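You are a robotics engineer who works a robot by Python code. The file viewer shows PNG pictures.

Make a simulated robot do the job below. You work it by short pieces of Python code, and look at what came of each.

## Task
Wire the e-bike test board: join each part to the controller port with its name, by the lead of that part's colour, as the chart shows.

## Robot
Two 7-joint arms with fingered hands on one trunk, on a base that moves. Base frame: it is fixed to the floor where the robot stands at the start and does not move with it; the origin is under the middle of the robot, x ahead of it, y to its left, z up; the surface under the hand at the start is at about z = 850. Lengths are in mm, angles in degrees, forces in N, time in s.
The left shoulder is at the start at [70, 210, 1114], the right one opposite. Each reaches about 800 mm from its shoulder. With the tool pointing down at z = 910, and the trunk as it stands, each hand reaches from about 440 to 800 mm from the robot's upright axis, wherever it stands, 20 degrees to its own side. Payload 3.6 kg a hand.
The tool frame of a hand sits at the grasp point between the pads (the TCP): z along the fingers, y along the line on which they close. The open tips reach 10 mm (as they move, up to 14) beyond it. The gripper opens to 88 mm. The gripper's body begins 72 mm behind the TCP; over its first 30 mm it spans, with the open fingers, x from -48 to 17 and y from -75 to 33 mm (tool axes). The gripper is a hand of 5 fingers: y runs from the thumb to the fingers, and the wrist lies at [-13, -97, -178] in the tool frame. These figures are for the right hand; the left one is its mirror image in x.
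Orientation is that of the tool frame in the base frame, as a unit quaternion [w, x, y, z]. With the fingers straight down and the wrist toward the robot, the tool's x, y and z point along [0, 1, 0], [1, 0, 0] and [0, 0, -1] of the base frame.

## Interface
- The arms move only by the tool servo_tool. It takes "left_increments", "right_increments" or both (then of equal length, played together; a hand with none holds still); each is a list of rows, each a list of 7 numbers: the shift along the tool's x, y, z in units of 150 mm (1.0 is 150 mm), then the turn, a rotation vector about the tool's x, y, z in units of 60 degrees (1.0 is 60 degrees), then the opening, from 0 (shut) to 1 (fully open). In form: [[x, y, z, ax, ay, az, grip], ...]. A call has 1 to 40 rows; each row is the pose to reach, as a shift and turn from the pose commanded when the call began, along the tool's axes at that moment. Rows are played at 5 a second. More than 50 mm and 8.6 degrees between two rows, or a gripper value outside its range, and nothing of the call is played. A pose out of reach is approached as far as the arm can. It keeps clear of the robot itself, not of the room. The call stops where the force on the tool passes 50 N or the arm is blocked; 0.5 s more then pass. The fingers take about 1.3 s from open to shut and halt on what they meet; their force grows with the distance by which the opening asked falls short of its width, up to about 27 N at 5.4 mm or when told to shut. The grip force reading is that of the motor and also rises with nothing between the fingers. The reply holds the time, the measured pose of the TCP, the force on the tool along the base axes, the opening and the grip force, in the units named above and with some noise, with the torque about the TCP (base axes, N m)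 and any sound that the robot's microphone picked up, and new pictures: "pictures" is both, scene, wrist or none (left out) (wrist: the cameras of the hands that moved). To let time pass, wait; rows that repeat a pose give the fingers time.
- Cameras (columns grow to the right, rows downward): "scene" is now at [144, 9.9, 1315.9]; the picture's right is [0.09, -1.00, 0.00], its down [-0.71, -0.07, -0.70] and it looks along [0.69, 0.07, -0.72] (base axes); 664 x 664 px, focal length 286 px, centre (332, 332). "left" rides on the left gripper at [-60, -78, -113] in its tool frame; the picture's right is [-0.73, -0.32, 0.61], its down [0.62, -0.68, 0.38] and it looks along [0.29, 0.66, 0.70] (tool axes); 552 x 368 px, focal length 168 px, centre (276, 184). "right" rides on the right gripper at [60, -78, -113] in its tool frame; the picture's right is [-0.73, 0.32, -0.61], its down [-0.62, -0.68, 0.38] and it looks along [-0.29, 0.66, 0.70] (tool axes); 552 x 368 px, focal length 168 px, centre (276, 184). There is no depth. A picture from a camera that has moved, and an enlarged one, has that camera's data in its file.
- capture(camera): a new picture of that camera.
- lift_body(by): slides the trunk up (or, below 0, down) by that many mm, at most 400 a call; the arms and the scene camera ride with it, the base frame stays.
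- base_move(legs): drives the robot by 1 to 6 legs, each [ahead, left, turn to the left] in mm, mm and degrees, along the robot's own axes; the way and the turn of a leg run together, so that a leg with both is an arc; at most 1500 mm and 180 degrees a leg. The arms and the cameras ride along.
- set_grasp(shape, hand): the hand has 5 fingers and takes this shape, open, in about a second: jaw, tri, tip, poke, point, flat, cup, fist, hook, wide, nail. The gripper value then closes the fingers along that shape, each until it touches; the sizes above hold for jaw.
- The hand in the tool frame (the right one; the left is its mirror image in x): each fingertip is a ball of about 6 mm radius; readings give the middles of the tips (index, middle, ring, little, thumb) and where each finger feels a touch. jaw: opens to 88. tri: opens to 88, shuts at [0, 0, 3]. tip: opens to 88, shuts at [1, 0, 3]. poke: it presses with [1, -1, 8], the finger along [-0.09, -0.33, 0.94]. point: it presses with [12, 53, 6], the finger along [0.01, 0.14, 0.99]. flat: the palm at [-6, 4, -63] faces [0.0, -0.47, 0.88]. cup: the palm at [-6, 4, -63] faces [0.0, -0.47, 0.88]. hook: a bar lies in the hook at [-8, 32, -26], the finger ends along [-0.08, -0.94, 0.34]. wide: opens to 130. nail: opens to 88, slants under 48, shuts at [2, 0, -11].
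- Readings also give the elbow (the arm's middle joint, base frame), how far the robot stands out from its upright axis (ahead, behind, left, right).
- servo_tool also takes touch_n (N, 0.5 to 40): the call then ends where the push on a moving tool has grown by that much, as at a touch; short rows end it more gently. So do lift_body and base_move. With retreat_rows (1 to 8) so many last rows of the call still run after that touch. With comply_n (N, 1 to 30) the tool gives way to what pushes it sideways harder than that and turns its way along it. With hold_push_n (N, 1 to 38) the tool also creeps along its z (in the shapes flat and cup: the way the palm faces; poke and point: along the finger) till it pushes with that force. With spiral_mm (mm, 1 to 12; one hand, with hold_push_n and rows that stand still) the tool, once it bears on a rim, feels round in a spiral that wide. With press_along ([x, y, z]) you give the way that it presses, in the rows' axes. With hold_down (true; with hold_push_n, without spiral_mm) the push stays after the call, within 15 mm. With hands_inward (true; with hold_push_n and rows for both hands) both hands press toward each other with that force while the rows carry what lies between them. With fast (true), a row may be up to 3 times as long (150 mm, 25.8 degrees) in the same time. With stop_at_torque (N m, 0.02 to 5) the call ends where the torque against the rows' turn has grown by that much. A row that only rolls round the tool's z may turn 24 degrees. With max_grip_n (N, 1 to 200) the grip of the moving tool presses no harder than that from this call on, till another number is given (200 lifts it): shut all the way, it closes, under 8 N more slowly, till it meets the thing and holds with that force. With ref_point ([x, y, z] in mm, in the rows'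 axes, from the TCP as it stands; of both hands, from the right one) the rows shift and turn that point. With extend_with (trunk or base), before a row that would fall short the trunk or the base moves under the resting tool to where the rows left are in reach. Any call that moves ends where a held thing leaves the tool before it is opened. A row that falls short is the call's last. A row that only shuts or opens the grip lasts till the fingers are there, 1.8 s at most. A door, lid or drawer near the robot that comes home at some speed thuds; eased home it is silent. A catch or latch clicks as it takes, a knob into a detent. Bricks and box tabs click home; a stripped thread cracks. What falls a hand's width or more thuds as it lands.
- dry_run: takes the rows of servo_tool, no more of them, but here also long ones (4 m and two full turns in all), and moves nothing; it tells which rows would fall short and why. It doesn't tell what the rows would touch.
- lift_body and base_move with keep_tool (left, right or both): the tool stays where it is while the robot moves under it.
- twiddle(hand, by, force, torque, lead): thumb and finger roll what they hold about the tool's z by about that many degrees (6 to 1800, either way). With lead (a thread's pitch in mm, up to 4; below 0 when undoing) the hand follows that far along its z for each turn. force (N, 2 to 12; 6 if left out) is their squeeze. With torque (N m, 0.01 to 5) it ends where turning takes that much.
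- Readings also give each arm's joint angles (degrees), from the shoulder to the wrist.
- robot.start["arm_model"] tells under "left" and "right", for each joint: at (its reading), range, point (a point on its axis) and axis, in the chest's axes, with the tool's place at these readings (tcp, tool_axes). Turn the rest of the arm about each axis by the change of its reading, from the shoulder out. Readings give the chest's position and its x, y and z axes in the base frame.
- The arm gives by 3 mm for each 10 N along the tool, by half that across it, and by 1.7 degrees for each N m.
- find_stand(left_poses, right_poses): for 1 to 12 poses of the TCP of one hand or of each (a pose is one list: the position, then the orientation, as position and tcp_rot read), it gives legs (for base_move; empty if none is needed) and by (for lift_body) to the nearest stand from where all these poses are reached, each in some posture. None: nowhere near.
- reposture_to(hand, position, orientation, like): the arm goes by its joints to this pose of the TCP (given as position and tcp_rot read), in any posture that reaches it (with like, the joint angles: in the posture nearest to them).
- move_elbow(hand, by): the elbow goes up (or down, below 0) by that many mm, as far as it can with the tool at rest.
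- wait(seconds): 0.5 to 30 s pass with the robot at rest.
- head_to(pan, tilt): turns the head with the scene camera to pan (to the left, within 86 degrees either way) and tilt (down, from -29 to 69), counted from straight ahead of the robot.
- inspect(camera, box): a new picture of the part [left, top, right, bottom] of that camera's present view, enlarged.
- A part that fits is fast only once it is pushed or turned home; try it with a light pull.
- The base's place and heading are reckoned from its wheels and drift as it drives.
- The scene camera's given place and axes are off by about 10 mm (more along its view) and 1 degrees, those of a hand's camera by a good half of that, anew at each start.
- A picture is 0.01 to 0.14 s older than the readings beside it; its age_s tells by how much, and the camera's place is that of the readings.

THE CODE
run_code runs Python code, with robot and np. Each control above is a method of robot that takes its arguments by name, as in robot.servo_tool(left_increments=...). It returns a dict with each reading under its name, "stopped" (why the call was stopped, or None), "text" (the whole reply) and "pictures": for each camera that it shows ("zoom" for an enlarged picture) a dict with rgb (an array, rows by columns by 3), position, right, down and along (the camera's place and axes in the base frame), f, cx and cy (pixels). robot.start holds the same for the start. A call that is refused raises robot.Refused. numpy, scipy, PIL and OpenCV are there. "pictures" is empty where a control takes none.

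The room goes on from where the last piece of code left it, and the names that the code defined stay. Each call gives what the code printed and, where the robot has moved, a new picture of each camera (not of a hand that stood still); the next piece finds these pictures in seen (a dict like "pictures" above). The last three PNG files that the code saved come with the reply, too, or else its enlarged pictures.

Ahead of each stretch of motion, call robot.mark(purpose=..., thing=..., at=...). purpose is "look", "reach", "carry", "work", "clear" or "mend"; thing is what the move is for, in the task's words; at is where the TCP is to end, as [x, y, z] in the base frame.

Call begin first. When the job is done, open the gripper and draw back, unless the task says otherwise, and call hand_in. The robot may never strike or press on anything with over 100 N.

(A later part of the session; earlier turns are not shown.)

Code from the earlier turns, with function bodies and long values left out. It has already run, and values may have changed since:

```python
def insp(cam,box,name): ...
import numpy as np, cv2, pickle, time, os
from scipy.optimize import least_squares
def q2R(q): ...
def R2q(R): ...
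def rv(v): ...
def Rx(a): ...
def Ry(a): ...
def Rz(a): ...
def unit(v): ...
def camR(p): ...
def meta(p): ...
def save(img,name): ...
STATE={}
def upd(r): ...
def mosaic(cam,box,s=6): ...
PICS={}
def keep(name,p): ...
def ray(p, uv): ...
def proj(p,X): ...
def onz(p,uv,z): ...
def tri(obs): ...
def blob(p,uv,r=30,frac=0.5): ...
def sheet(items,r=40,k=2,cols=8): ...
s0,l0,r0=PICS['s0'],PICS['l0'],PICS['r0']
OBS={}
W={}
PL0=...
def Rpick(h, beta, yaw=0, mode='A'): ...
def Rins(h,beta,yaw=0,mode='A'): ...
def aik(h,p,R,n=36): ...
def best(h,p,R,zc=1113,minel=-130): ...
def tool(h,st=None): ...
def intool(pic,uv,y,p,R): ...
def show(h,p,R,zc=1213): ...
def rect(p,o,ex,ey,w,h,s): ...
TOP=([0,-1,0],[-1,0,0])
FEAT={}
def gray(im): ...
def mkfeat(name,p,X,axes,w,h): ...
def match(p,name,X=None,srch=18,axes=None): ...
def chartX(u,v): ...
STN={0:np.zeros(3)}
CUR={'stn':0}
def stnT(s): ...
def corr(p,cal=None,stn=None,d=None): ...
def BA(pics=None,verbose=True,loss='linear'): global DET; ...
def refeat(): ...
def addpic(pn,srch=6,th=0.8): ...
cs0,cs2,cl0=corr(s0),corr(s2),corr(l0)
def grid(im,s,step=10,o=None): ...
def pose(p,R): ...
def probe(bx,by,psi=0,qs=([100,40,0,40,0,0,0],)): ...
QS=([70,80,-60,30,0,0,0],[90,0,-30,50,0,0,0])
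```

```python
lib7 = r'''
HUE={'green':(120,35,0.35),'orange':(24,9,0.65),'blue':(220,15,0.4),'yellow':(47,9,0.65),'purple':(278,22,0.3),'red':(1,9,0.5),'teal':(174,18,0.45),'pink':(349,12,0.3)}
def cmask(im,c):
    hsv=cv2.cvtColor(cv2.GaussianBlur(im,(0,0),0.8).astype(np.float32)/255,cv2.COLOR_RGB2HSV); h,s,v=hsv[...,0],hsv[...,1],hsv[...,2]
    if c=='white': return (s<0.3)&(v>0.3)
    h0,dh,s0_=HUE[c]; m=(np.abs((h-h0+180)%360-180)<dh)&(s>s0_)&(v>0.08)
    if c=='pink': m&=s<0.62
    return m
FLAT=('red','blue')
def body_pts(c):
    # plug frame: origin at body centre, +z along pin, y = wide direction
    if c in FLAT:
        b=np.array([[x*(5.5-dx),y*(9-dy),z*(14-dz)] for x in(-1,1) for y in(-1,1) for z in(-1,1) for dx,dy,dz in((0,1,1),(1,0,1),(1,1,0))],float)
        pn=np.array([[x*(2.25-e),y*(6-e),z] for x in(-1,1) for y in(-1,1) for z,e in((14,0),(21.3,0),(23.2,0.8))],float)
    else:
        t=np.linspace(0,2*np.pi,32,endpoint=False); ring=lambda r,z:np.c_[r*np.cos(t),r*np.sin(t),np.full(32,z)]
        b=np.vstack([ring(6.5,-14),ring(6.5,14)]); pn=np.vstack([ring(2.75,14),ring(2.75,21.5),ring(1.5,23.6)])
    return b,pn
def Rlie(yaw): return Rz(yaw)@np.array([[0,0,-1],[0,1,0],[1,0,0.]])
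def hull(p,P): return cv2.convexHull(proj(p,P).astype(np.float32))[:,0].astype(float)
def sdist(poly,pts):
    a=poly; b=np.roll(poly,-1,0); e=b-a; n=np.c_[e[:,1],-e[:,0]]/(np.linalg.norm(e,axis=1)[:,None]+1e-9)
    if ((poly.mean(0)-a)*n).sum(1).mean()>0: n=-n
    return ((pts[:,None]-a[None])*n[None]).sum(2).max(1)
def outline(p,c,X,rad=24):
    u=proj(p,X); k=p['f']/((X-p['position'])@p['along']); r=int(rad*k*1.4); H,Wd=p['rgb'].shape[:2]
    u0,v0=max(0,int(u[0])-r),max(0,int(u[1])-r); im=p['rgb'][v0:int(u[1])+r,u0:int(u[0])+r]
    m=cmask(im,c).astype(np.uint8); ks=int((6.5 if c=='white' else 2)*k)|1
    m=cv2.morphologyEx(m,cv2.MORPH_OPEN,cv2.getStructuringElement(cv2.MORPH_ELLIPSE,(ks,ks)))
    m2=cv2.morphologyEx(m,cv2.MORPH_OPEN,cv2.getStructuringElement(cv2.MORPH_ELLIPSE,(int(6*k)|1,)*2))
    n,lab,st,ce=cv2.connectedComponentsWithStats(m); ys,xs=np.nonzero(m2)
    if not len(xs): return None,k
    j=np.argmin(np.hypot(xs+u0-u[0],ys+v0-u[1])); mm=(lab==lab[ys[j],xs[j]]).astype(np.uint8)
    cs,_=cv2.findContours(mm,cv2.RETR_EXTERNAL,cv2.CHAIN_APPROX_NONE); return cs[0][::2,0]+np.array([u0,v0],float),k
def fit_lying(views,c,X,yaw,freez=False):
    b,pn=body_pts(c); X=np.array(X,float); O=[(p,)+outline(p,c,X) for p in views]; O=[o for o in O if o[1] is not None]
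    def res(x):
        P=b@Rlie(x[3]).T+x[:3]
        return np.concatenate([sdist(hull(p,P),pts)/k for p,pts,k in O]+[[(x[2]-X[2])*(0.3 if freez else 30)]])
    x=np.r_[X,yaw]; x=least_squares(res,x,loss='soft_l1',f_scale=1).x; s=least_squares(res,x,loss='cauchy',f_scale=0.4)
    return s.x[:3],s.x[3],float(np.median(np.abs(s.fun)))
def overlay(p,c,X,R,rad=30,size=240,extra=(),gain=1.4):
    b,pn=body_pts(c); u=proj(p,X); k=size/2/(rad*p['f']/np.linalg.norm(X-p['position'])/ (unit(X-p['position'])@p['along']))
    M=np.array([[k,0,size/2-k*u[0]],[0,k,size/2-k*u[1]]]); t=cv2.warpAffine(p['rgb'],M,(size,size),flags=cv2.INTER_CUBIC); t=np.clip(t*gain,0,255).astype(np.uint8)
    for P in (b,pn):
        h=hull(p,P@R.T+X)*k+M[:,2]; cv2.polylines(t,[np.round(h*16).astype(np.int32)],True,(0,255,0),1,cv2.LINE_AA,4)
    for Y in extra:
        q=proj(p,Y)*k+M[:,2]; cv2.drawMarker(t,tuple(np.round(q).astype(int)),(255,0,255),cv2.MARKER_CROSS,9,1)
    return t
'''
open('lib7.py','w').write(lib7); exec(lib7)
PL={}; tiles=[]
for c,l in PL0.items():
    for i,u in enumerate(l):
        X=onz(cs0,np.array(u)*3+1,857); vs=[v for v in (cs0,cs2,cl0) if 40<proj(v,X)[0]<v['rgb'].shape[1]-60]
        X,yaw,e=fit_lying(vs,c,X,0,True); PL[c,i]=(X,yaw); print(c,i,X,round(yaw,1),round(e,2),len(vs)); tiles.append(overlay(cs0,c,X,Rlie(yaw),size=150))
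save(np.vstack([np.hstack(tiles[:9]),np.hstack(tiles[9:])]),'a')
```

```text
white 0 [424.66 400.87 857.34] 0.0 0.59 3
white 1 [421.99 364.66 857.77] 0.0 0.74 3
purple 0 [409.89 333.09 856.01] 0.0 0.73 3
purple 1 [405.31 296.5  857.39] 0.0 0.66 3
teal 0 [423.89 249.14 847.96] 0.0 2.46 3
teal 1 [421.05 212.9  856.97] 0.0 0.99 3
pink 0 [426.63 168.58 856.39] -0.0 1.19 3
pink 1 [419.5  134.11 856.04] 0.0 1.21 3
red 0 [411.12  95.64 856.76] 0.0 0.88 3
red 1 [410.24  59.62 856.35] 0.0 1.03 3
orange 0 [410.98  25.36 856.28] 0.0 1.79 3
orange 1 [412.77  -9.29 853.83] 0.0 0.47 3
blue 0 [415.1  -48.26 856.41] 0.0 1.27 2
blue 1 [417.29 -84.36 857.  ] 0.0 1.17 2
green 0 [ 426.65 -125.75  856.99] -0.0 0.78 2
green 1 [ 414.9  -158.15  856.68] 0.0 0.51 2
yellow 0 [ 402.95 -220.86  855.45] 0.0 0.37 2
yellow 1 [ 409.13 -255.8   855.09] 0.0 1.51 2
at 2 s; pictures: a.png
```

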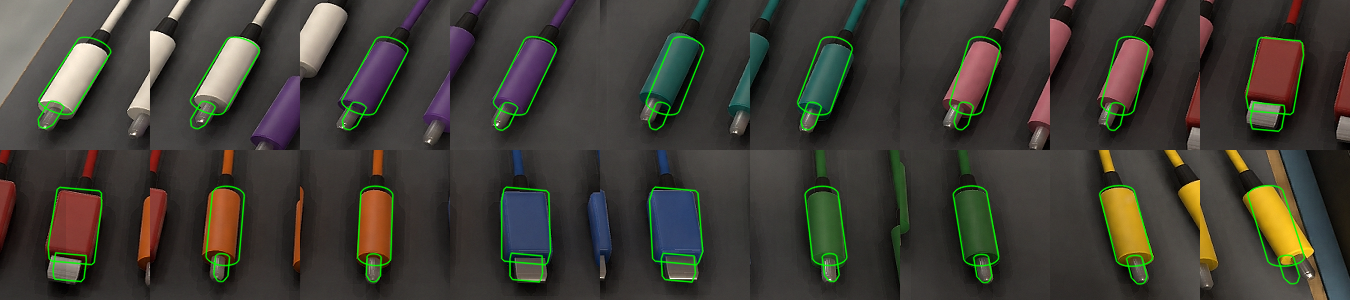

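```python
lib7=lib7.replace("def hull(p,P): return cv2.convexHull(proj(p,P).astype(np.float32))[:,0].astype(float)","def hull(p,P):\n    u=proj(p,P); return u[cv2.convexHull(u.astype(np.float32),returnPoints=False)[:,0]]").replace("[::2,0]+np.array([u0,v0],float),k","[::2,0]+np.array([u0,v0],float),k").replace("sdist(hull(p,P),pts)/k for","(sdist(hull(p,P),pts)+0.5)/k for")
open('lib7.py','w').write(lib7); exec(lib7)
tiles=[]
for c,l in PL0.items():
    for i,u in enumerate(l):
        X=onz(cs0,np.array(u)*3+1,857); vs=[v for v in (cs0,cs2,cl0) if 40<proj(v,X)[0]<v['rgb'].shape[1]-60]
        X,yaw,e=fit_lying(vs,c,X,0,True); PL[c,i]=(X,yaw); print(c,i,X,round(yaw,1),round(e,2),len(vs)); tiles.append(overlay(cs0,c,X,Rlie(yaw),size=150))
save(np.vstack([np.hstack(tiles[:9]),np.hstack(tiles[9:])]),'a')
```

```text
white 0 [423.38 402.08 855.54] 1.0 0.21 3
white 1 [424.27 366.27 855.  ] 1.9 0.39 3
purple 0 [409.03 333.96 854.7 ] -4.3 0.2 3
purple 1 [406.29 298.01 854.59] -4.0 0.18 3
teal 0 [420.77 248.69 855.12] -2.4 0.61 3
teal 1 [420.56 213.06 855.39] -1.7 0.82 3
pink 0 [427.09 170.04 853.5 ] -10.3 0.35 3
pink 1 [420.02 134.31 855.28] -10.5 0.43 3
red 0 [413.26  96.05 853.55] -4.7 0.24 3
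red 1 [410.28  60.2  853.37] -4.5 0.31 3
orange 0 [411.22  26.95 853.93] 0.3 0.29 3
orange 1 [411.25  -9.01 853.92] -0.0 0.26 3
blue 0 [419.09 -49.62 847.56] 3.7 0.5 2
blue 1 [419.28 -84.71 851.91] 4.9 0.19 2
green 0 [ 426.28 -126.42  853.88] -2.5 0.17 2
green 1 [ 415.42 -159.58  853.07] 0.8 0.15 2
yellow 0 [ 403.29 -221.9   853.3 ] 1.7 0.19 2
yellow 1 [ 409.65 -256.72  854.86] 16.1 0.21 2
at 2 s; pictures: a.png
```

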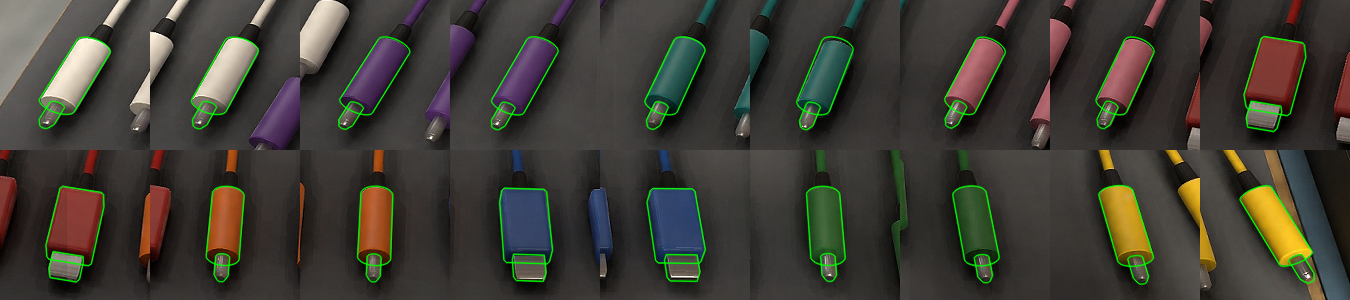

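```python
print('batt',tri([(cs0,(889*3,587*3)),(cs2,(1262,1731))]))
lib8 = r'''
COLS=['green','orange','blue','yellow','white','purple','red','teal','pink']
def chain(pts,n=4):
    out=[]
    for a,b in zip(pts[:-1],pts[1:]):
        for t in np.linspace(0,1,n,endpoint=False): out.append(np.array(a)*(1-t)+np.array(b)*t)
    return out+[np.array(pts[-1],float)]
def handsph(h,w=15):
    g=w/2+6
    S=chain([[1,g,4,6],[2,g+8,-9,7],[4,g+17,-30,7.5],[9,22,-62,11]])+chain([[1,-g,4,6],[1,-g-8,-12,7.5],[3,-30,-42,9],[3,-28,-68,16]])
    S+=chain([[-8,-3,-36,6],[-8,5,-22,6.5],[-8,24,-22,7],[-6,22,-60,9]])+chain([[-21,-7,-42,6],[-22,2,-27,6.5],[-23,20,-25,7],[-22,21,-60,9]])+chain([[-31.5,-7,-47,6],[-33,2,-35,6],[-35,17,-35,6.5],[-38,17,-62,9]])
    S+=[[-14,0,-80,30],[-14,-30,-102,31],[-13,-62,-132,42],[-13,-97,-178,55],[61,-84,-122,16],[45,-80,-122,11],[30,-76,-122,11]]
    S=np.array(S,float)
    if h=='left': S[:,0]*=-1
    return S
def dbox(P,lo,hi):
    q=np.maximum(np.array(lo)-P,P-np.array(hi)); return np.linalg.norm(np.maximum(q,0),axis=1)+np.minimum(q.max(1),0)
def dcyl(P,c,r,top):
    q=np.c_[np.hypot(P[:,0]-c[0],P[:,1]-c[1])-r,P[:,2]-top]; return np.linalg.norm(np.maximum(q,0),axis=1)+np.minimum(q.max(1),0)
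def envd(P,standing=(),cable=25):
    D={'table':dbox(P,[90,-900,0],[690,430,850]),'ctrl':dbox(P,[262,-82,800],[336,246,895]),'batt':dbox(P,[260,-250,800],[335,-136,902]),
       'motor':np.minimum(dcyl(P,[287,360],59,904),dcyl(P,[287,360],46,913)),'axle':dcyl(P,[287,360],6,937),'parts':dbox(P,[100,-245,800],[170,410,892]),
       'chart':dbox(P,[668,-200,850],[690,362,1190]),'box':dbox(P,[350,-600,800],[470,-275,895]),'shelf':dbox(P,[480,-700,800],[720,-290,950])}
    for c in COLS:
        X=W['p_'+c]; D['b_'+c]=dbox(P,[X[0]-15,X[1]-15,800],X+[15,15,0])
    for k in standing:
        X=W[k]; D[k]=np.minimum(dbox(P,X-[5.5,9,0],X+[5.5,9,28]) if k[2:] in FLAT else dcyl(P,X,6.5,X[2]+28),dcyl(P,X,3.5,X[2]+28+cable))
    return D
def clear(h,p,R,standing=(),w=15,skip=()):
    S=handsph(h,w); P=p+S[:,:3]@R.T; D=envd(P,standing); o=[(float((d-S[:,3]).min()),k,int((d-S[:,3]).argmin())) for k,d in D.items() if k not in skip]; return min(o)
GP=np.array([1,0,4.])  # pinch point in the (right) tool frame
def gp(h): return GP*[1 if h=='right' else -1,1,1]
def inspose(h,k,beta,yaw,up=0,gh=16):
    R=Rins(h,beta,yaw); return W[k]+[0,0,gh+up]-R@gp(h),R
'''
open('lib8.py','w').write(lib8); exec(lib8)
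allk=[a+c for a in('c_','p_') for c in COLS]
yaws=list(range(-30,121,15)); print('yaws',yaws)
for h,sg in (('right',1),('left',-1)):
  for k in allk:
    if h=='left' and k[2:] not in FLAT and k not in('p_orange','p_purple','c_green','c_pink'): continue
    print(h[0],'%-9s'%k,' '.join('%4d'%clear(h,*inspose(h,k,35,sg*y),[s for s in allk if s!=k],w=22 if k[2:] in FLAT else 17,skip=['ctrl'] if 0 else [])[0] for y in yaws),' |',' '.join('%4d'%clear(h,*inspose(h,k,35,sg*y),w=22 if k[2:] in FLAT else 17)[0] for y in yaws))
```

```text
batt (array([ 422.92, -213.44,  706.94]), [0.20603354530506365, 0.20603354530510204])
yaws [-30, -15, 0, 15, 30, 45, 60, 75, 90, 105, 120]
r c_green      0    6    4   -1   -6  -10  -10   -5   -4   -2   -6  |    9    9    9    9    9    9    9    9    9    9    9
r c_orange    -7   -1    0   -8   -6  -11  -10   -5   -4   -2   -6  |    9    9    9    9    9    9    9    9    9    9    9
r c_blue      -8   -3    2   -3   -6   -9  -10   -5   -5   -3   -6  |    9    9    9    9    9    9    9    9    9    9    9
r c_yellow    -9   -4    0   -3   -6  -10  -10   -5   -5   -2   -6  |    9    9    9    9    9    9    9    9    9    9    9
r c_white     -7   -1    3   -1   -6  -10  -10   -5   -4   -2   -6  |    9    9    9    9    9    9    9    9    9    9    9
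r c_purple    -7   -1    0   -5   -6  -10  -10   -5   -5   -3   -6  |    9    9    9    9    9    9    9    9    9    9    9
r c_red       -8   -3    2  -13   -6   -9  -10   -5   -5   -3   -6  |    9    9    9    9    9    9    9    9    9    9    9
r c_teal      -9   -4    0   -1   -6  -10   -2    0    0    2   -6  |    9    9    9    9    9    9    9    9    9    9    9
r c_pink      -7   -1    4    5   -1   -7   -1    5    0   -7   -5  |    9    9    9    9    9    9    9    9    9    9    9
r p_green      9   10   10   10    8    7    6    6    7   -6   -3  |    9   10   10   10    8    7    6    6    7    9   10
r p_orange     9   10   10   10    8    7    7    4    0   -2   -2  |    9   10   10   10    8    7    7    4    0   -2   -2
r p_blue      -7   -7   -6   -5    0    0  -16   -9  -14  -17   -9  |   -7   -7   -6   -5    0    4    7   10   10    9    6
r p_yellow     9   10   10   10    8    7    6    6    3  -10    0  |    9   10   10   10    8    7    6    6    3    6   10
r p_white      9   10   10   10    8    7    6    6    7  -16    0  |    9   10   10   10    8    7    6    7    7    9   10
r p_purple     9   10   10   10    8    6    6    6    7    8   10  |    9   10   10   10    8    6    6    6    7    8   10
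r p_red        0   -3   -5   -5   -5   -4   -3   -1    1   -1   -3  |    0   -3   -5   -5   -5   -4   -3   -1    1   -1   -3
r p_teal       9   10   10   10    8    7    6    6    7  -16   -3  |    9   10   10   10    8    7    6    6    7    9   10
r p_pink       9   10   10   10    8    7    6    6    3    3    4  |    9   10   10   10    8    7    6    6    3    3    4
l c_green     -7   -1    4    6   -1   -7   -1    5    0   -7   -5  |    9    9    9    9    4    1    4    9    9    9    9
l c_blue      -9   -3    2  -13   -6   -9  -10   -5   -4   -2   -6  |    9    9    9    9    9    4    6    9    9    9    9
l c_red       -9   -3    2   -3   -6   -9  -10   -5   -4   -2   -6  |    9    9    9    9    9    9    9    9    9    9    9
l c_pink      -1    6    4   -1   -6  -10  -10   -6   -5   -2   -6  |    9    9    9    9    9    9    9    9    9    9    9
l p_orange     9   10   10   10    8    7    7    7    2   -1   -2  |    9   10   10   10    8    7    7    7    2   -1   -2
l p_blue       0   -3   -5   -5   -5   -4   -1   -1   -2   -4   -7  |    0   -3   -5   -5   -5   -4   -1   -1   -2   -4   -7
l p_purple     9   10   10   10    8    6    6    6    7    0    6  |    9   10   10   10    8    6    6    6    7    8    6
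l p_red       -5   -6   -5   -4    0    0  -15  -10  -14  -17   -9  |   -5   -6   -5   -4    0    3    7   10   10    9    6
at 2 s; pictures: none, as the robot has not moved
```

```python
S=handsph('right',22)
for h in ('right','left'):
  for k in ('p_blue','p_red'):
    for beta in (35,40,45):
        for gh in (16,21):
            c=clear(h,*inspose(h,k,beta,0,gh=gh),w=22); print(h,k,beta,gh,round(c[0],1),c[1],S[c[2]].round())
for beta in (30,35,40,45):
    R=Rpick('right',beta); p_=np.array([415,0,857])-R@GP; P=p_+S[:,:3]@R.T; d=P[:,2]-S[:,3]-850; j=26+d[26:].argmin(); print(beta,d[j].round(1),S[j])
def marg(h,p,R,st,full=False):
    Rb=Rz(st[2]); o=aik(h,Rb.T@(np.array(p,float)-[st[0],st[1],st[3]]),Rb.T@R,18); sg=1 if h=='right' else -1
    o=[t for t in o if t[2][2]+st[3]>1010 and abs(t[1][4])<110]
    return (o[0] if o else None) if full else (int(o[0][0]) if o else -1)
def pickpose(h,X,yaw,beta=35,back=2):
    R=Rpick(h,beta,yaw); return X+Rz(yaw)@[back,0,0]-R@gp(h),R
print(list(PL))
for h,sts in (('right',[(0,75,0),(0,75,20),(-30,60,20),(-50,50,30),(-50,50,45),(-75,50,45),(-75,0,45),(-75,50,60),(-40,0,0),(-40,-100,0),(-60,-100,15),(-100,-100,30)]),('left',[(0,75,0),(30,75,0),(-40,75,0),(-40,75,-20),(-60,50,-30),(0,75,10)])):
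  for st in sts:
    for zc in (1113,1190):
        print(h[0],'%-16s'%str(st),zc,' '.join('%2d'%marg(h,*pickpose(h,X+[0,0,2],yaw),st+(zc,)) for (X,yaw) in PL.values()))
```

```text
right p_blue 35 16 -6.1 motor [ 2. 23. -6.  7.]
right p_blue 35 21 -2.1 motor [ 2. 21. -2.  6.]
right p_blue 40 16 -5.9 motor [ 2. 23. -6.  7.]
right p_blue 40 21 -1.7 motor [ 2. 21. -2.  6.]
right p_blue 45 16 -5.4 motor [ 2. 23. -6.  7.]
right p_blue 45 21 -1.4 motor [ 2. 21. -2.  6.]
right p_red 35 16 -5.4 batt [  1. -21.  -4.   7.]
right p_red 35 21 -1.7 batt [  1. -19.   0.   6.]
right p_red 40 16 -4.9 batt [  1. -21.  -4.   7.]
right p_red 40 21 -1.4 batt [  1. -19.   0.   6.]
right p_red 45 16 -4.4 batt [  1. -21.  -4.   7.]
right p_red 45 21 -1.2 batt [  1. -19.   0.   6.]
left p_blue 35 16 -5.5 motor [  1. -23.  -8.   7.]
left p_blue 35 21 -1.6 motor [  1. -21.  -4.   7.]
left p_blue 40 16 -4.7 motor [  1. -23.  -8.   7.]
left p_blue 40 21 -1.0 motor [  1. -21.  -4.   7.]
left p_blue 45 16 -3.9 motor [  1. -23.  -8.   7.]
left p_blue 45 21 -0.5 motor [  1. -21.  -4.   7.]
left p_red 35 16 -6.0 batt [ 2. 21. -2.  6.]
left p_red 35 21 -2.1 batt [ 1. 19.  1.  6.]
left p_red 40 16 -5.8 batt [ 2. 21. -2.  6.]
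left p_red 40 21 -1.9 batt [ 1. 19.  1.  6.]
left p_red 45 16 -5.5 batt [ 2. 21. -2.  6.]
left p_red 45 21 -1.7 batt [ 1. 19.  1.  6.]
30 13.1 [-23.  20. -25.   7.]
35 10.0 [-23.  20. -25.   7.]
40 6.8 [-23.  20. -25.   7.]
45 2.6 [-35.   17.  -35.    6.5]
[('white', 0), ('white', 1), ('purple', 0), ('purple', 1), ('teal', 0), ('teal', 1), ('pink', 0), ('pink', 1), ('red', 0), ('red', 1), ('orange', 0), ('orange', 1), ('blue', 0), ('blue', 1), ('green', 0), ('green', 1), ('yellow', 0), ('yellow', 1)]
r (0, 75, 0)       1113 -1 -1  0 11 18 22 26 28 26 25 19 17 11  7  8  4  1 -1
r (0, 75, 0)       1190 -1 -1 -1  5 14 20 31 32 27 27 21 20 13  9 10  7  2 -1
r (0, 75, 20)      1113 15 23 26 23 27 24 20 24 24 28 23 21 15 15 17 13  7 -1
r (0, 75, 20)      1190 -1 19 26 28 28 30 29 27 31 33 27 25 19 15 11  7  7  0
r (-30, 60, 20)    1113 -1 11 27 24 29 26 23 26 26 27 20 18 12  9 14 10  4 -1
r (-30, 60, 20)    1190 -1 -1 27 32 30 30 32 29 31 30 23 22 15 12 13  9  1 -1
r (-50, 50, 30)    1113 -1 20 26 25 27 28 21 22 27 24 18 17 16 15 13 10  4 -1
r (-50, 50, 30)    1190 -1 -1 29 29 33 31 29 31 32 28 25 20 15 10 11  7  8 -1
r (-50, 50, 45)    1113 27 29 22 19 24 21 18 27 35 33 29 27 20 15 12  9  2 -1
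r (-50, 50, 45)    1190 30 30 27 27 33 29 28 32 36 29 24 31 24 20 17 13  6  0
r (-75, 50, 45)    1113 24 27 24 20 27 24 22 23 29 32 26 23 16 12  9  5 -1 -1
r (-75, 50, 45)    1190 23 27 28 30 32 32 32 36 33 27 20 25 19 15 13  9  2 -1
r (-75, 0, 45)     1113 12 22 24 26 24 27 20 18 27 25 29 27 21 16 15 11  5 -1
r (-75, 0, 45)     1190 -1 13 31 28 34 34 28 29 35 34 27 21 15 20 19 15  9  1
r (-75, 50, 60)    1113 26 24 16 19 27 37 37 34 33 30 24 20 13  9  5  1 -1 -1
r (-75, 50, 60)    1190 32 33 27 30 35 34 44 42 37 34 28 24 17 13  9  5 -1 -1
r (-40, 0, 0)      1113 -1 -1 -1 -1 -1 -1 16 23 20 21 15 15  9  6  8  5  0 -1
r (-40, 0, 0)      1190 -1 -1 -1 -1 -1 -1  9 20 20 21 16 16  9  7 10  7  3 -1
r (-40, -100, 0)   1113 -1 -1 -1 -1 -1 -1 -1 -1  8 16 14 16 11  9 14 12 10 -1
r (-40, -100, 0)   1190 -1 -1 -1 -1 -1 -1 -1 -1 -1 11 11 15  9  9 14 13 11 -1
r (-60, -100, 15)  1113 -1 -1 -1 -1 -1 -1 19 27 25 27 22 23 17 15 17 14 11  0
r (-60, -100, 15)  1190 -1 -1 -1 -1 -1 -1 -1 24 24 27 22 24 18 16 19 16 14  3
r (-100, -100, 30) 1113 -1 -1 -1 -1 -1 -1 26 25 27 28 23 21 17 13 15 12 12  0
r (-100, -100, 30) 1190 -1 -1 -1 -1 -1 -1 26 32 28 29 24 24 19 17 18 15 12  1
l (0, 75, 0)       1113 -1 -1  0  4  7 10  7 10 18 20 24 24 26 23  6  3 -1 -1
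l (0, 75, 0)       1190 -1  0  3  7 10 13  9 12 19 21 23 25 24 20 -1 -1 -1 -1
l (30, 75, 0)      1113  0  3  2  5 11 15 12 16 21 22 28 27 28 24 13  9 -1 -1
l (30, 75, 0)      1190  1  3  6  9 14 17 13 16 23 24 29 28 28 24  8  4 -1 -1
l (-40, 75, 0)     1113 -1 -1 -1 -1  1  5 -1  2 10 12 16 16 17 15 -1 -1 -1 -1
l (-40, 75, 0)     1190 -1 -1 -1  1  3  6  0  3 11 12 16 15 13  7 -1 -1 -1 -1
l (-40, 75, -20)   1113 -1 -1  3  8 11  9  8 11 19 21 27 27 29 26 22 26 23 24
l (-40, 75, -20)   1190 -1 -1  2  6  9 13 11 14 22 24 29 29 31 32 22 25 16 18
l (-60, 50, -30)   1113 -1 -1 -1  3  7 11 10 12 13 18 24 25 29 24 25 29 28 28
l (-60, 50, -30)   1190 -1 -1  2  6  5  8  8 12 19 22 27 28 32 33 26 31 30 32
l (0, 75, 10)      1113 -1 -1 -1  0  3  6  1  3 11 13 17 15 12  6 -1 -1 -1 -1
l (0, 75, 10)      1190 -1 -1 -1  2  4  8  1  4 11 12 17 13  6 -1 -1 -1 -1 -1
at 2 s; pictures: none, as the robot has not moved
```

```python
near=['orange','white','green','teal','yellow','pink','purple']
def row(h,st):
    sg=1 if h=='right' else -1
    f=lambda k,ys:max(marg(h,*inspose(h,k,37,sg*y,gh=19),st) for y in ys)
    return ' '.join('%2d'%marg(h,*pickpose(h,X+[0,0,2],yaw,37),st) for (X,yaw) in list(PL.values())[0::2]+[PL['yellow',1]])+' |c0 '+' '.join('%2d'%f('c_'+c,[0]) for c in COLS)+' |c60 '+' '.join('%2d'%f('c_'+c,[45,70]) for c in COLS)+' |n '+' '.join('%2d'%f('p_'+c,[20,45,65,80]) for c in near)+' |%2d %2d'%(f('p_blue',[0]),f('p_red',[0]))
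print(' '*22,'wh pu te pi re or bl gr ye y1 |c0 gr or bl ye wh pu re te pi')
for h,sts in (('right',[(-60,40,45),(-60,40,30),(-50,40,15),(-40,40,0),(-100,40,0),(-150,40,0),(-100,-80,30),(-60,-80,15),(-40,-80,0),(-120,-80,0),(-110,-200,30),(-70,-200,15),(-30,-200,0),(-120,-200,0),(-30,-300,0),(-120,-300,0),(-80,40,-20)]),('left',[(-60,40,45),(-60,40,30),(-50,40,15),(-40,40,0),(-100,40,0),(-60,40,-20)])):
  for st in sts:
    for zc in (1200,):
        print(h[0],'%-16s'%str(st),zc,row(h,st+(zc,)))
```

```text
wh pu te pi re or bl gr ye y1 |c0 gr or bl ye wh pu re te pi
r (-60, 40, 45)    1200 22 28 34 32 34 26 19 14  4 -1 |c0 -1 -1 -1 -1 -1 -1 -1 -1 -1 |c60 14 11  9  8  8  9 11 14 17 |n 25 10 -1 -1  0 12 18 |-1 -1
r (-60, 40, 30)    1200 -1 29 29 32 31 24 15  9  0 -1 |c0 -1 -1 -1 -1 -1 -1 -1 -1 -1 |c60 24 20 17 15 14 13 14 16 18 |n 38 20  8  1  1  9 23 | 1 -1
r (-50, 40, 15)    1200 -1 -1 16 29 26 19 12  9  1 -1 |c0  4  0 -1  0 -1 -1 -1 -1 -1 |c60 35 30 27 24 22 20 20 21 22 |n 27 31 16  8  5 10 21 | 4 -1
r (-40, 40, 0)     1200 -1 -1 -1 16 18 12  5  3 -1 -1 |c0  7  6  5  6  7  3 -1 -1 -1 |c60 37 42 38 34 32 30 29 29 30 |n 12 29 26 16 13 15 20 | 6 -1
r (-100, 40, 0)    1200 -1 -1 -1 -1 -1 -1 -1 -1 -1 -1 |c0 16 16 16 17 15 11  8  6  6 |c60 38 39 41 38 36 33 31 27 27 |n 13 31 37 27 24 21 20 |15  6
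r (-150, 40, 0)    1200 -1 -1 -1 -1 -1 -1 -1 -1 -1 -1 |c0 24 25 26 27 23 20 17 15 14 |c60 36 42 46 42 40 38 37 37 38 |n 13 31 41 35 26 27 28 |17 15
r (-100, -80, 30)  1200 -1 -1 -1 25 26 22 16 15  8 -1 |c0  9  7  4  1 -1  1  1 -1 -1 |c60 49 43 37 33 29 26 23 22 21 |n 25 42 29 16  8  7 12 |12 -1
r (-60, -80, 15)   1200 -1 -1 -1 -1 23 20 15 16 11 -1 |c0  8  7  7  5  3  0  1  1 -1 |c60 34 41 44 38 34 30 26 24 23 |n  5 23 36 21 11  7 10 | 7 -1
r (-40, -80, 0)    1200 -1 -1 -1 -1 -1  9  6 11  7 -1 |c0  2  8  7  6  6  5  5  8  4 |c60 17 24 30 35 41 39 35 32 30 |n -1  8 25 29 18 13 14 |-1  0
r (-120, -80, 0)   1200 -1 -1 -1 -1 -1 -1 -1 -1 -1 -1 |c0  3 11 17 19 20 20 20 19 15 |c60 15 22 29 35 42 40 39 37 34 |n -1  8 26 40 33 28 22 |-1 11
r (-110, -200, 30) 1200 -1 -1 -1 -1 -1 12 12 19 15  3 |c0 14 15 15 12  9  6  3  0  2 |c60 32 39 46 52 47 41 36 32 28 |n -1 21 39 35 20 11  8 | 1  2
r (-70, -200, 15)  1200 -1 -1 -1 -1 -1 -1  6 18 17  4 |c0 -1  1  9  8  8  7  7  5  2 |c60 11 18 25 32 39 45 42 37 33 |n -1 -1 19 36 26 15  9 |-1  3
r (-30, -200, 0)   1200 -1 -1 -1 -1 -1 -1 -1 14 15  1 |c0 -1 -1 -1  0  6  6  5  4  4 |c60 -1  0  8 15 21 28 34 40 38 |n -1 -1  3 20 32 19 12 |-1  3
r (-120, -200, 0)  1200 -1 -1 -1 -1 -1 -1 -1 -1 -1 -1 |c0 -1 -1 -1  1  8 15 19 20 20 |c60 -1 -1  4 12 20 27 33 40 41 |n -1 -1  3 21 37 35 29 |-1 20
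r (-30, -300, 0)   1200 -1 -1 -1 -1 -1 -1 -1 -1 15 -1 |c0 -1 -1 -1 -1 -1 -1  1  7  5 |c60 -1 -1 -1 -1  2  9 16 23 30 |n -1 -1 -1  2 19 32 19 |-1  3
r (-120, -300, 0)  1200 -1 -1 -1 -1 -1 -1 -1 -1 -1 -1 |c0 -1 -1 -1 -1 -1 -1  3 10 17 |c60 -1 -1 -1 -1 -1  6 14 21 28 |n -1 -1 -1  2 20 38 36 |-1 18
r (-80, 40, -20)   1200 -1 -1 -1 -1 -1 -1 -1 -1 -1 -1 |c0  9 15 21 26 25 22 19 17 16 |c60 16 22 28 34 40 40 39 39 39 |n -1 12 28 33 27 27 27 |-1 15
l (-60, 40, 45)    1200 -1 -1 -1 -1 -1 -1 -1 -1 -1 -1 |c0 33 31 30 31 29 23 18 11  5 |c60 25 28 29 27 24 20 15 11  6 |n 35 27 34 30 26 10 -1 |36 -1
l (-60, 40, 30)    1200 -1 -1 -1 -1 -1 -1 -1 -1 -1 -1 |c0 21 19 19 20 21 23 26 23 17 |c60 32 37 38 40 42 38 32 27 21 |n 29 30 28 31 34 22  4 |24  7
l (-50, 40, 15)    1200 -1 -1 -1 -1 -1 -1 -1 -1 -1 -1 |c0  8  7  7  7  9 12 15 19 17 |c60 33 31 29 28 30 33 35 37 35 |n 20 19 24 26 30 31 15 |12 15
l (-40, 40, 0)     1200 -1 -1 -1 -1  7 13 13 -1 -1 -1 |c0 -1 -1 -1 -1 -1  1  5  8  5 |c60 21 24 29 29 29 29 31 33 36 |n 25 19 15 13 17 27 28 | 4  5
l (-100, 40, 0)    1200 -1 -1 -1 -1 -1 -1 -1 -1 -1 -1 |c0  8  6  6  6  8 10 13 17 16 |c60 33 30 28 27 29 33 35 37 40 |n 23 19 22 24 28 38 29 |12 14
l (-60, 40, -20)   1200 -1 -1  3  5 14 22 25 16 13 23 |c0 -1 -1 -1 -1 -1 -1 -1  0 -1 |c60 24 26 23 21 19 19 20 21 23 |n 22 21 10  5  7 15 29 | 3 -1
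at 2 s; pictures: none, as the robot has not moved
```

```python
for psi in (15,30,45,60):
    o=[]
    for bx,by in ((-75,75),(0,75),(-75,0),(0,0),(-75,-225)):
        d=Rz(psi)@[-190,0,0]
        o.append(((bx,by),probe(bx+d[0],by+d[1],psi,qs=QS).replace('legs: ','').replace('.0','').replace(' by:','')))
    print(psi,o)
```

```text
15 [((-75, 75), '[[0, 75, 0], [0, 0, 15]] 0'), ((0, 75), '[[0, 75, 0], [0, 0, 15]] 0'), ((-75, 0), '[[0, 0, 15]] 0'), ((0, 0), '[[0, 0, 15]] 0'), ((-75, -225), '[[0, -225, 0], [0, 0, 15]] 0')]
30 [((-75, 75), '[[-75, 75, 0], [0, 0, 30]] 0'), ((0, 75), '[[0, 75, 0], [0, 0, 30]] 0'), ((-75, 0), '[[-75, 0, 0], [0, 0, 30]] 0'), ((0, 0), '[[0, 0, 30]] 0'), ((-75, -225), '[[0, -150, 0], [0, 0, 15]] 0')]
45 [((-75, 75), '[[-75, 75, 0], [0, 0, 30]] 0'), ((0, 75), '[[0, 75, 0], [0, 0, 30]] 0'), ((-75, 0), '[[-75, 0, 0], [0, 0, 30]] 0'), ((0, 0), '[[0, 0, 30]] 0'), ((-75, -225), '[[-75, -225, 0], [0, 0, 30]] 0')]
60 [((-75, 75), '[[-75, 75, 0], [0, 0, 60]] 0'), ((0, 75), 'None None'), ((-75, 0), '[[-75, 0, 0], [0, 0, 60]] 0'), ((0, 0), 'None None'), ((-75, -225), '[[-75, -225, 0], [0, 0, 60]] 0')]
at 2 s; pictures: scene
```

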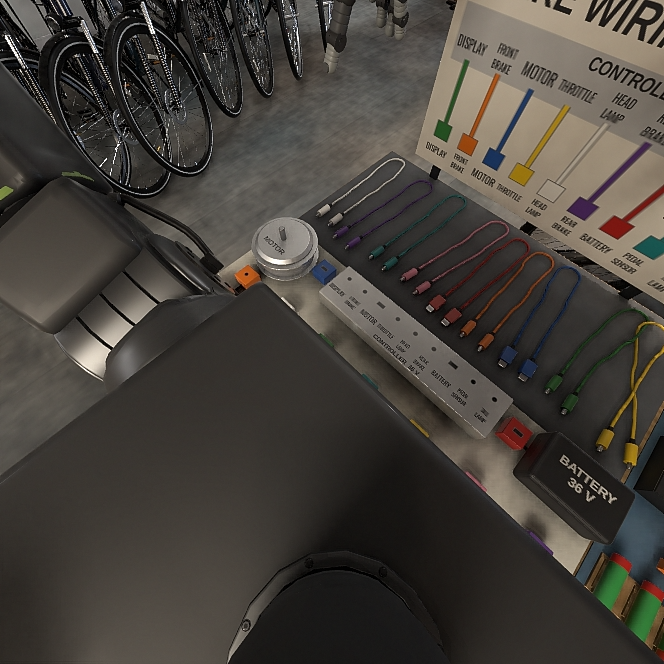

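```python
lib9 = r'''
def o2w(p,R=None,s=None):
    Rs,ts=stnT(STN[CUR['stn']] if s is None else s); return (Rs@p+ts) if R is None else (Rs@p+ts,Rs@R)
def w2o(p,R=None):
    Rs,ts=stnT(STN[CUR['stn']]); return Rs.T@(p-ts) if R is None else (Rs.T@(p-ts),Rs.T@R)
def tcp(h='right'): return o2w(*tool(h))
def newstn():
    n=max(STN)+1; STN[n]=STN[CUR['stn']].copy(); CUR['stn']=n
def base_to(x,y,psi,**kw):
    bx,by,bh=STATE['robot x, y, heading']; t=w2o(np.array([x,y,0.])); dpsi=psi-STN[CUR['stn']][2]-bh
    d=(Rz(-bh)@(t-[bx,by,0]))[:2]; th=np.radians(dpsi)
    if abs(th)>1e-3:
        M=np.array([[np.sin(th),-(1-np.cos(th))],[1-np.cos(th),np.sin(th)]])/th; d=np.linalg.solve(M,d)
    r=upd(robot.base_move(legs=[[float(d[0]),float(d[1]),float(dpsi)]],**kw)); newstn()
    print('base',STATE['robot x, y, heading'],r['stopped']); return r
def shot(cam,box,s=6):
    p=mosaic(cam,box,s); p['stn']=CUR['stn']; return p
def station():
    b=STATE['robot x, y, heading']; c=o2w(np.array(STATE['chest position'])); return (c[0],c[1],b[2]+STN[CUR['stn']][2],c[2])
def chest():
    U,S,Vt=np.linalg.svd(np.array(STATE['chest axes']).T); return o2w(np.array(STATE['chest position']),U@Vt)
def rep(r,h='right'):
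    p,R=tcp(h); print('t',r.get('time'),'stop',r['stopped'],'| p',p.round(1),'F',r[h+'_force'],'M',r[h+'_moment'],'w',r[h+'_gripper_width'],'g',r[h+'_grasp_force'],'q',np.round(r[h+'_joint angles']).astype(int).tolist())
    known=('time','left_','right_','trunk travel','robot x','stands out','chest','head pan')
    for l in r['text'].split('\n'):
        if l.strip() and (not l.startswith(known) or (l.startswith(h) and l.split(':')[0][len(h)+1:] not in ('position','tcp_rot','force','moment','gripper_width','grasp_force','shape','fingertips','joint angles','elbow'))): print('   >',l)
'''
open('lib9.py','w').write(lib9); exec(lib9)
robot.mark(purpose='reach',thing='orange lead, first plug',at=[413,27,860])
r=upd(robot.lift_body(by=77)); rep(r)
r=base_to(-50,30,15); rep(r)
r=upd(robot.head_to(pan=-5,tilt=47)); print(meta(r['pictures']['scene'])); print(station())
```

```text
t 3.8 stop None | p [ 586.7  -43.2 1150.2] F [-0.3, -0.4, 0.4] M [0.02, 0.01, 0.02] w 87.7 g 0.0 q [110, 24, -92, 90, -106, 81, -113]
base [-45.9, 24.2, 15.2] None
t 5.5 stop None | p [ 529.6  140.3 1149.6] F [0.6, -0.4, 0.4] M [-0.01, 0.02, -0.02] w 87.7 g 0.0 q [110, 24, -92, 90, -106, 81, -113]
{'position': array([  94.2,   60.4, 1389.7]), 'right': array([ 0.18, -0.98,  0.  ]), 'down': array([-0.72, -0.13, -0.68]), 'along': array([ 0.67,  0.12, -0.73]), 'f': 285.8, 'cx': 332.0, 'cy': 332.0, 'age_s': 0.024}
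(np.float64(-42.8), np.float64(31.8), np.float64(15.2), np.float64(1190.3))
at 7 s; pictures: scene, right, left
```

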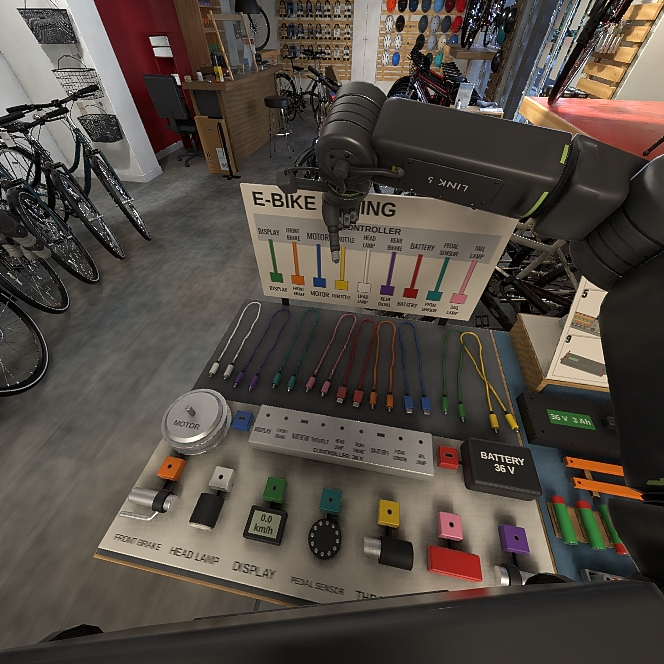

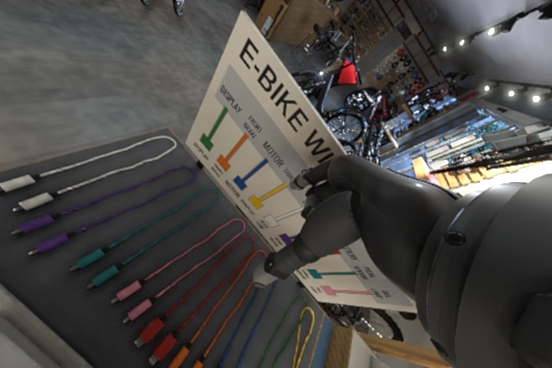

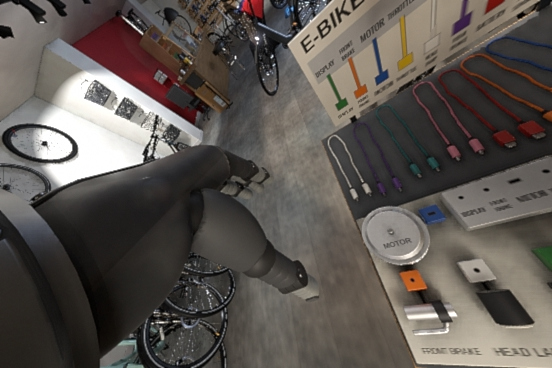

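```python
lib10 = r'''
def holeobs(c,k,srch=3.0):
    """centre of socket k in corrected picture c, by matching a dark template in a top view"""
    X=W[k]; H,Wd=c['rgb'].shape[:2]
    if (X-c['position'])@c['along']<20 or unit(c['position']-X)[2]<0.2: return None
    u=proj(c,X)
    if not(15<u[0]<Wd-15 and 15<u[1]<H-15): return None
    s=8.0; flat=k[2:] in FLAT; w,h=(20,12) if flat else (12,12)
    Wt,Ht=int(w*s)|1,int(h*s)|1; gx,gy=np.meshgrid((np.arange(Wt)-Wt//2)/s,(np.arange(Ht)-Ht//2)/s)
    d=np.maximum(abs(gx)-6.4,abs(gy)-2.7) if flat else np.hypot(gx,gy)-3.2
    tpl=np.clip(d/0.5+0.5,0,1).astype(np.float32)
    im=rect(c,X,*TOP,w+2*srch,h+2*srch,s).astype(np.float32).max(2)
    r=cv2.matchTemplate(im,tpl,cv2.TM_CCOEFF_NORMED); _,mx,_,(i,j)=cv2.minMaxLoc(r)
    if i in(0,r.shape[1]-1) or j in (0,r.shape[0]-1): return None
    sub=lambda a,b,c:0.5*(a-c)/(a-2*b+c)
    di=i+sub(*r[j,i-1:i+2])-(r.shape[1]-1)/2; dj=j+sub(*r[j-1:j+2,i])-(r.shape[0]-1)/2
    return proj(c,X+np.array(TOP[0])*di/s+np.array(TOP[1])*dj/s),mx
DONE=[]
def observe(p,srch=6,th=0.8):
    c=corr(p); o={}
    for k in FEAT:
        m=match(c,k,X=W[k],srch=srch)
        if m and m[1]>th: o[k]=m[0]
    for k in allk:
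        if k in DONE: continue
        m=holeobs(c,k,srch)
        if m and m[1]>0.8: o[k]=m[0]
    return o
def resid(c,o):
    ks=list(o); X=np.array([W[k] for k in ks]); uv=np.array([o[k] for k in ks]); cc=(X-c['position'])@camR(c)
    return (proj(c,X)-uv)/c['f']*cc[:,2:]**2/np.linalg.norm(cc,axis=1)[:,None]
def pnp(p,o,sig=(.5,.5,.5,.12,.12,.12)):
    f=lambda d:np.r_[resid(corr(p,d=d),o).ravel()/0.1,d/np.array(sig)]
    p['d']=least_squares(f,np.zeros(6),loss='soft_l1',f_scale=2).x
    e=np.linalg.norm(resid(corr(p),o),axis=1); return e
def locate(p,srch=14):
    """fix the present station's offset from a scene picture"""
    for sr in (srch,3):
        p['d']=np.zeros(6); o=observe(p,sr,0.75 if sr>5 else 0.8)
        f=lambda s:resid(corr(p,stn=s),o).ravel()
        STN[p['stn']]=least_squares(f,STN[p['stn']],loss='cauchy',f_scale=0.5).x
    e=pnp(p,o); print('located',STN[p['stn']],'n',len(o),'res',np.median(e).round(2),e.max().round(2),'d',p['d']); return {k:v for (k,v),x in zip(o.items(),e) if x<0.6}
def addobs(name,p,o):
    keep(name,p)
    for k,v in o.items(): OBS[name,k]=v
def hview(p,srch=5):
    o=observe(p,srch)
    if len(o)<2: print('few features',list(o)); return o
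    pnp(p,o,(2,2,2,.5,.5,.5)); o=observe(p,2); e=pnp(p,o,(1,1,1,.25,.25,.25)); print(p['cam'],'n',len(o),'res',np.median(e).round(2),e.max().round(2),'d',p['d']); return {k:v for (k,v),x in zip(o.items(),e) if x<0.6}
'''
open('lib10.py','w').write(lib10); exec(lib10)
s3=shot('scene',[140,170,560,600],4); addobs('s3',s3,locate(s3))
r3=shot('right',[0,0,400,368],3); addobs('r3',r3,hview(r3))
l3=shot('left',[300,0,552,368],4); addobs('l3',l3,hview(l3))
for pn in ('s0','s2','l0'):
    for k,v in observe(PICS[pn],2).items(): OBS[pn,k]=v
BA()
cs3=corr(s3)
save(np.hstack([rect(c,[300,-170,897],*TOP,200,140,3) for c in (corr(s0),cs3)]),'a')
```

```text
located [-2.49 -1.11 -0.27] n 55 res 0.03 0.07 d [ 2.19  0.05  0.06 -0.    0.21 -0.  ]
right n 9 res 0.03 0.06 d [ 2.11  0.57  1.54 -0.19 -0.1   0.19]
left n 26 res 0.04 0.12 d [ 1.69 -0.13 -0.47  0.09  0.02  0.16]
scene [ -2.87  -8.3  -20.11  -0.03  -0.04  -0.3 ] +- [0.56 0.55 0.44 0.08 0.07 0.06]
left [-3.59 -4.14 11.72 -0.02  0.15  0.59] +- [0.38 0.37 0.62 0.09 0.09 0.09]
right [ -8.61  -4.52 -10.     0.55   0.13   0.29] +- [0.33 0.37 0.73 0.1  0.09 0.1 ]
{'l0': (34, 0.02), 'l0tips': (4, 0.49), 'l3': (26, 0.03), 'r0': (19, 0.02), 'r0tips': (4, 0.76), 'r1tips': (1, 0.34), 'r3': (9, 0.04), 's0': (58, 0.02), 's0tips': (3, 0.72), 's1tips': (1, 0.7), 's2': (42, 0.01), 's2tips': (3, 0.79), 's3': (55, 0.01)}
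{'l3': [-0.01, -0.08, -0.23, 0.04, 0.05, 0.05], 'r0': [-0.11, -0.12, -0.12, 0.04, -0.03, -0.04], 'r1': [0.0, 0.0, 0.0, 0.0, 0.0, 0.0], 'r3': [0.08, -0.05, 0.72, -0.09, -0.1, 0.04], 's0': [0.44, -0.09, -0.39, -0.01, 0.18, -0.07], 's1': [0.0, 0.0, 0.0, -0.0, -0.0, 0.0], 's2': [-0.18, -0.38, -0.18, -0.11, 0.11, -0.04], 's3': [-0.08, 0.13, -0.1, -0.02, 0.17, -0.05]}
{0: array([0., 0., 0.]), 1: array([-0.07, -0.74, -0.18])}
c_green [316.29 226.18 894.81] +- [0.49 0.47 0.98]
c_pink [315.47 -62.51 894.78] +- [0.51 0.59 0.98]
p_orange [199.31 367.91 883.  ] +- [0.53 0.7  1.03]
p_purple [ 197.81 -203.24  882.99] +- [0.62 0.95 1.04]
p_blue [306.37 278.31 882.99] +- [0.51 0.52 1.03]
p_red [ 305.21 -114.53  882.99] +- [0.57 0.72 1.04]
k_sq0 [672.36 314.11 949.52] +- [1.02 0.55 1.05]
k_sq8 [ 671.2  -153.2   948.94] +- [0.96 0.79 0.96]
at 7 s; pictures: a.png
```

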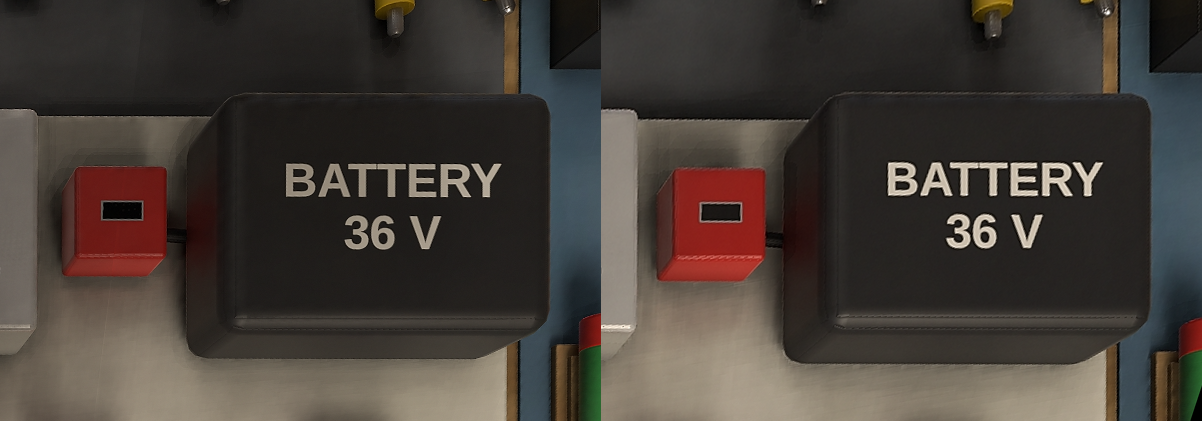

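```python
BETA=38
def plug(c,i,views,z=855.3):
    X,yaw=PL[c,i]; X,yaw,e=fit_lying(views,c,np.r_[X[:2],z],yaw); PL[c,i]=(X,yaw); print(c,i,X,round(yaw,1),round(e,2)); return X,yaw
X,yaw=plug('orange',0,[corr(s0),cs3,corr(l3)])
pk,Rk=pickpose('right',X+[0,0,1.5],yaw,BETA,back=4)
pre=pk+[0,0,100]
sol=marg('right',pk,Rk,station(),True); print(sol)
pc,Rc=chest()
q1,err,m,_=ARM['right'].ik(Rc.T@(pre-pc),Rc.T@Rk,sol[1],center=5); print(q1,err,m)
q0=np.array(STATE['right_joint angles'])
for t in np.linspace(0,1,9):
    p_,R_,P_=ARM['right'].fk(q0+(q1-q0)*t); print((pc+Rc@p_).round(),clear('right',pc+Rc@p_,Rc@R_,w=88)[:2])
po,Ro=w2o(pre,Rk)
r=upd(robot.reposture_to(hand='right',position=po.tolist(),orientation=R2q(Ro),like=q1.tolist())); rep(r)
```

```text
orange 0 [409.94  26.99 855.3 ] 0.6 0.32
(np.float64(19.872157999790403), array([  82.82,   37.84, -117.04,   75.3 ,  -27.94,   61.13,  123.32]), array([ 322.06, -378.62,  -45.87]))
[  95.45   42.69 -116.75   85.34  -27.52   64.33  133.29] 8.283820605071602e-12 16.66995182329859
[ 531.  137. 1151.] (66.27787023690837, 'chart')
[ 522.  139. 1116.] (68.58493909418019, 'chart')
[ 519.  134. 1085.] (91.7482333541285, 'chart')
[ 520.  119. 1055.] (79.65964853903967, 'chart')
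[ 515.   96. 1023.] (74.38866424807998, 'chart')
[500.  69. 992.] (90.65703602050837, 'chart')
[473.  45. 968.] (82.1648986343032, 'chart')
[442.  30. 957.] (76.85038674206601, 'chart')
[417.  27. 959.] (74.89558090604646, 'chart')
t 11.8 stop None | p [418.1  27.4 959.3] F [0.7, 1.0, -0.3] M [-0.02, 0.0, -0.01] w 87.7 g 0.0 q [95, 43, -116, 86, -28, 64, 134]
at 12 s; pictures: scene, right
```

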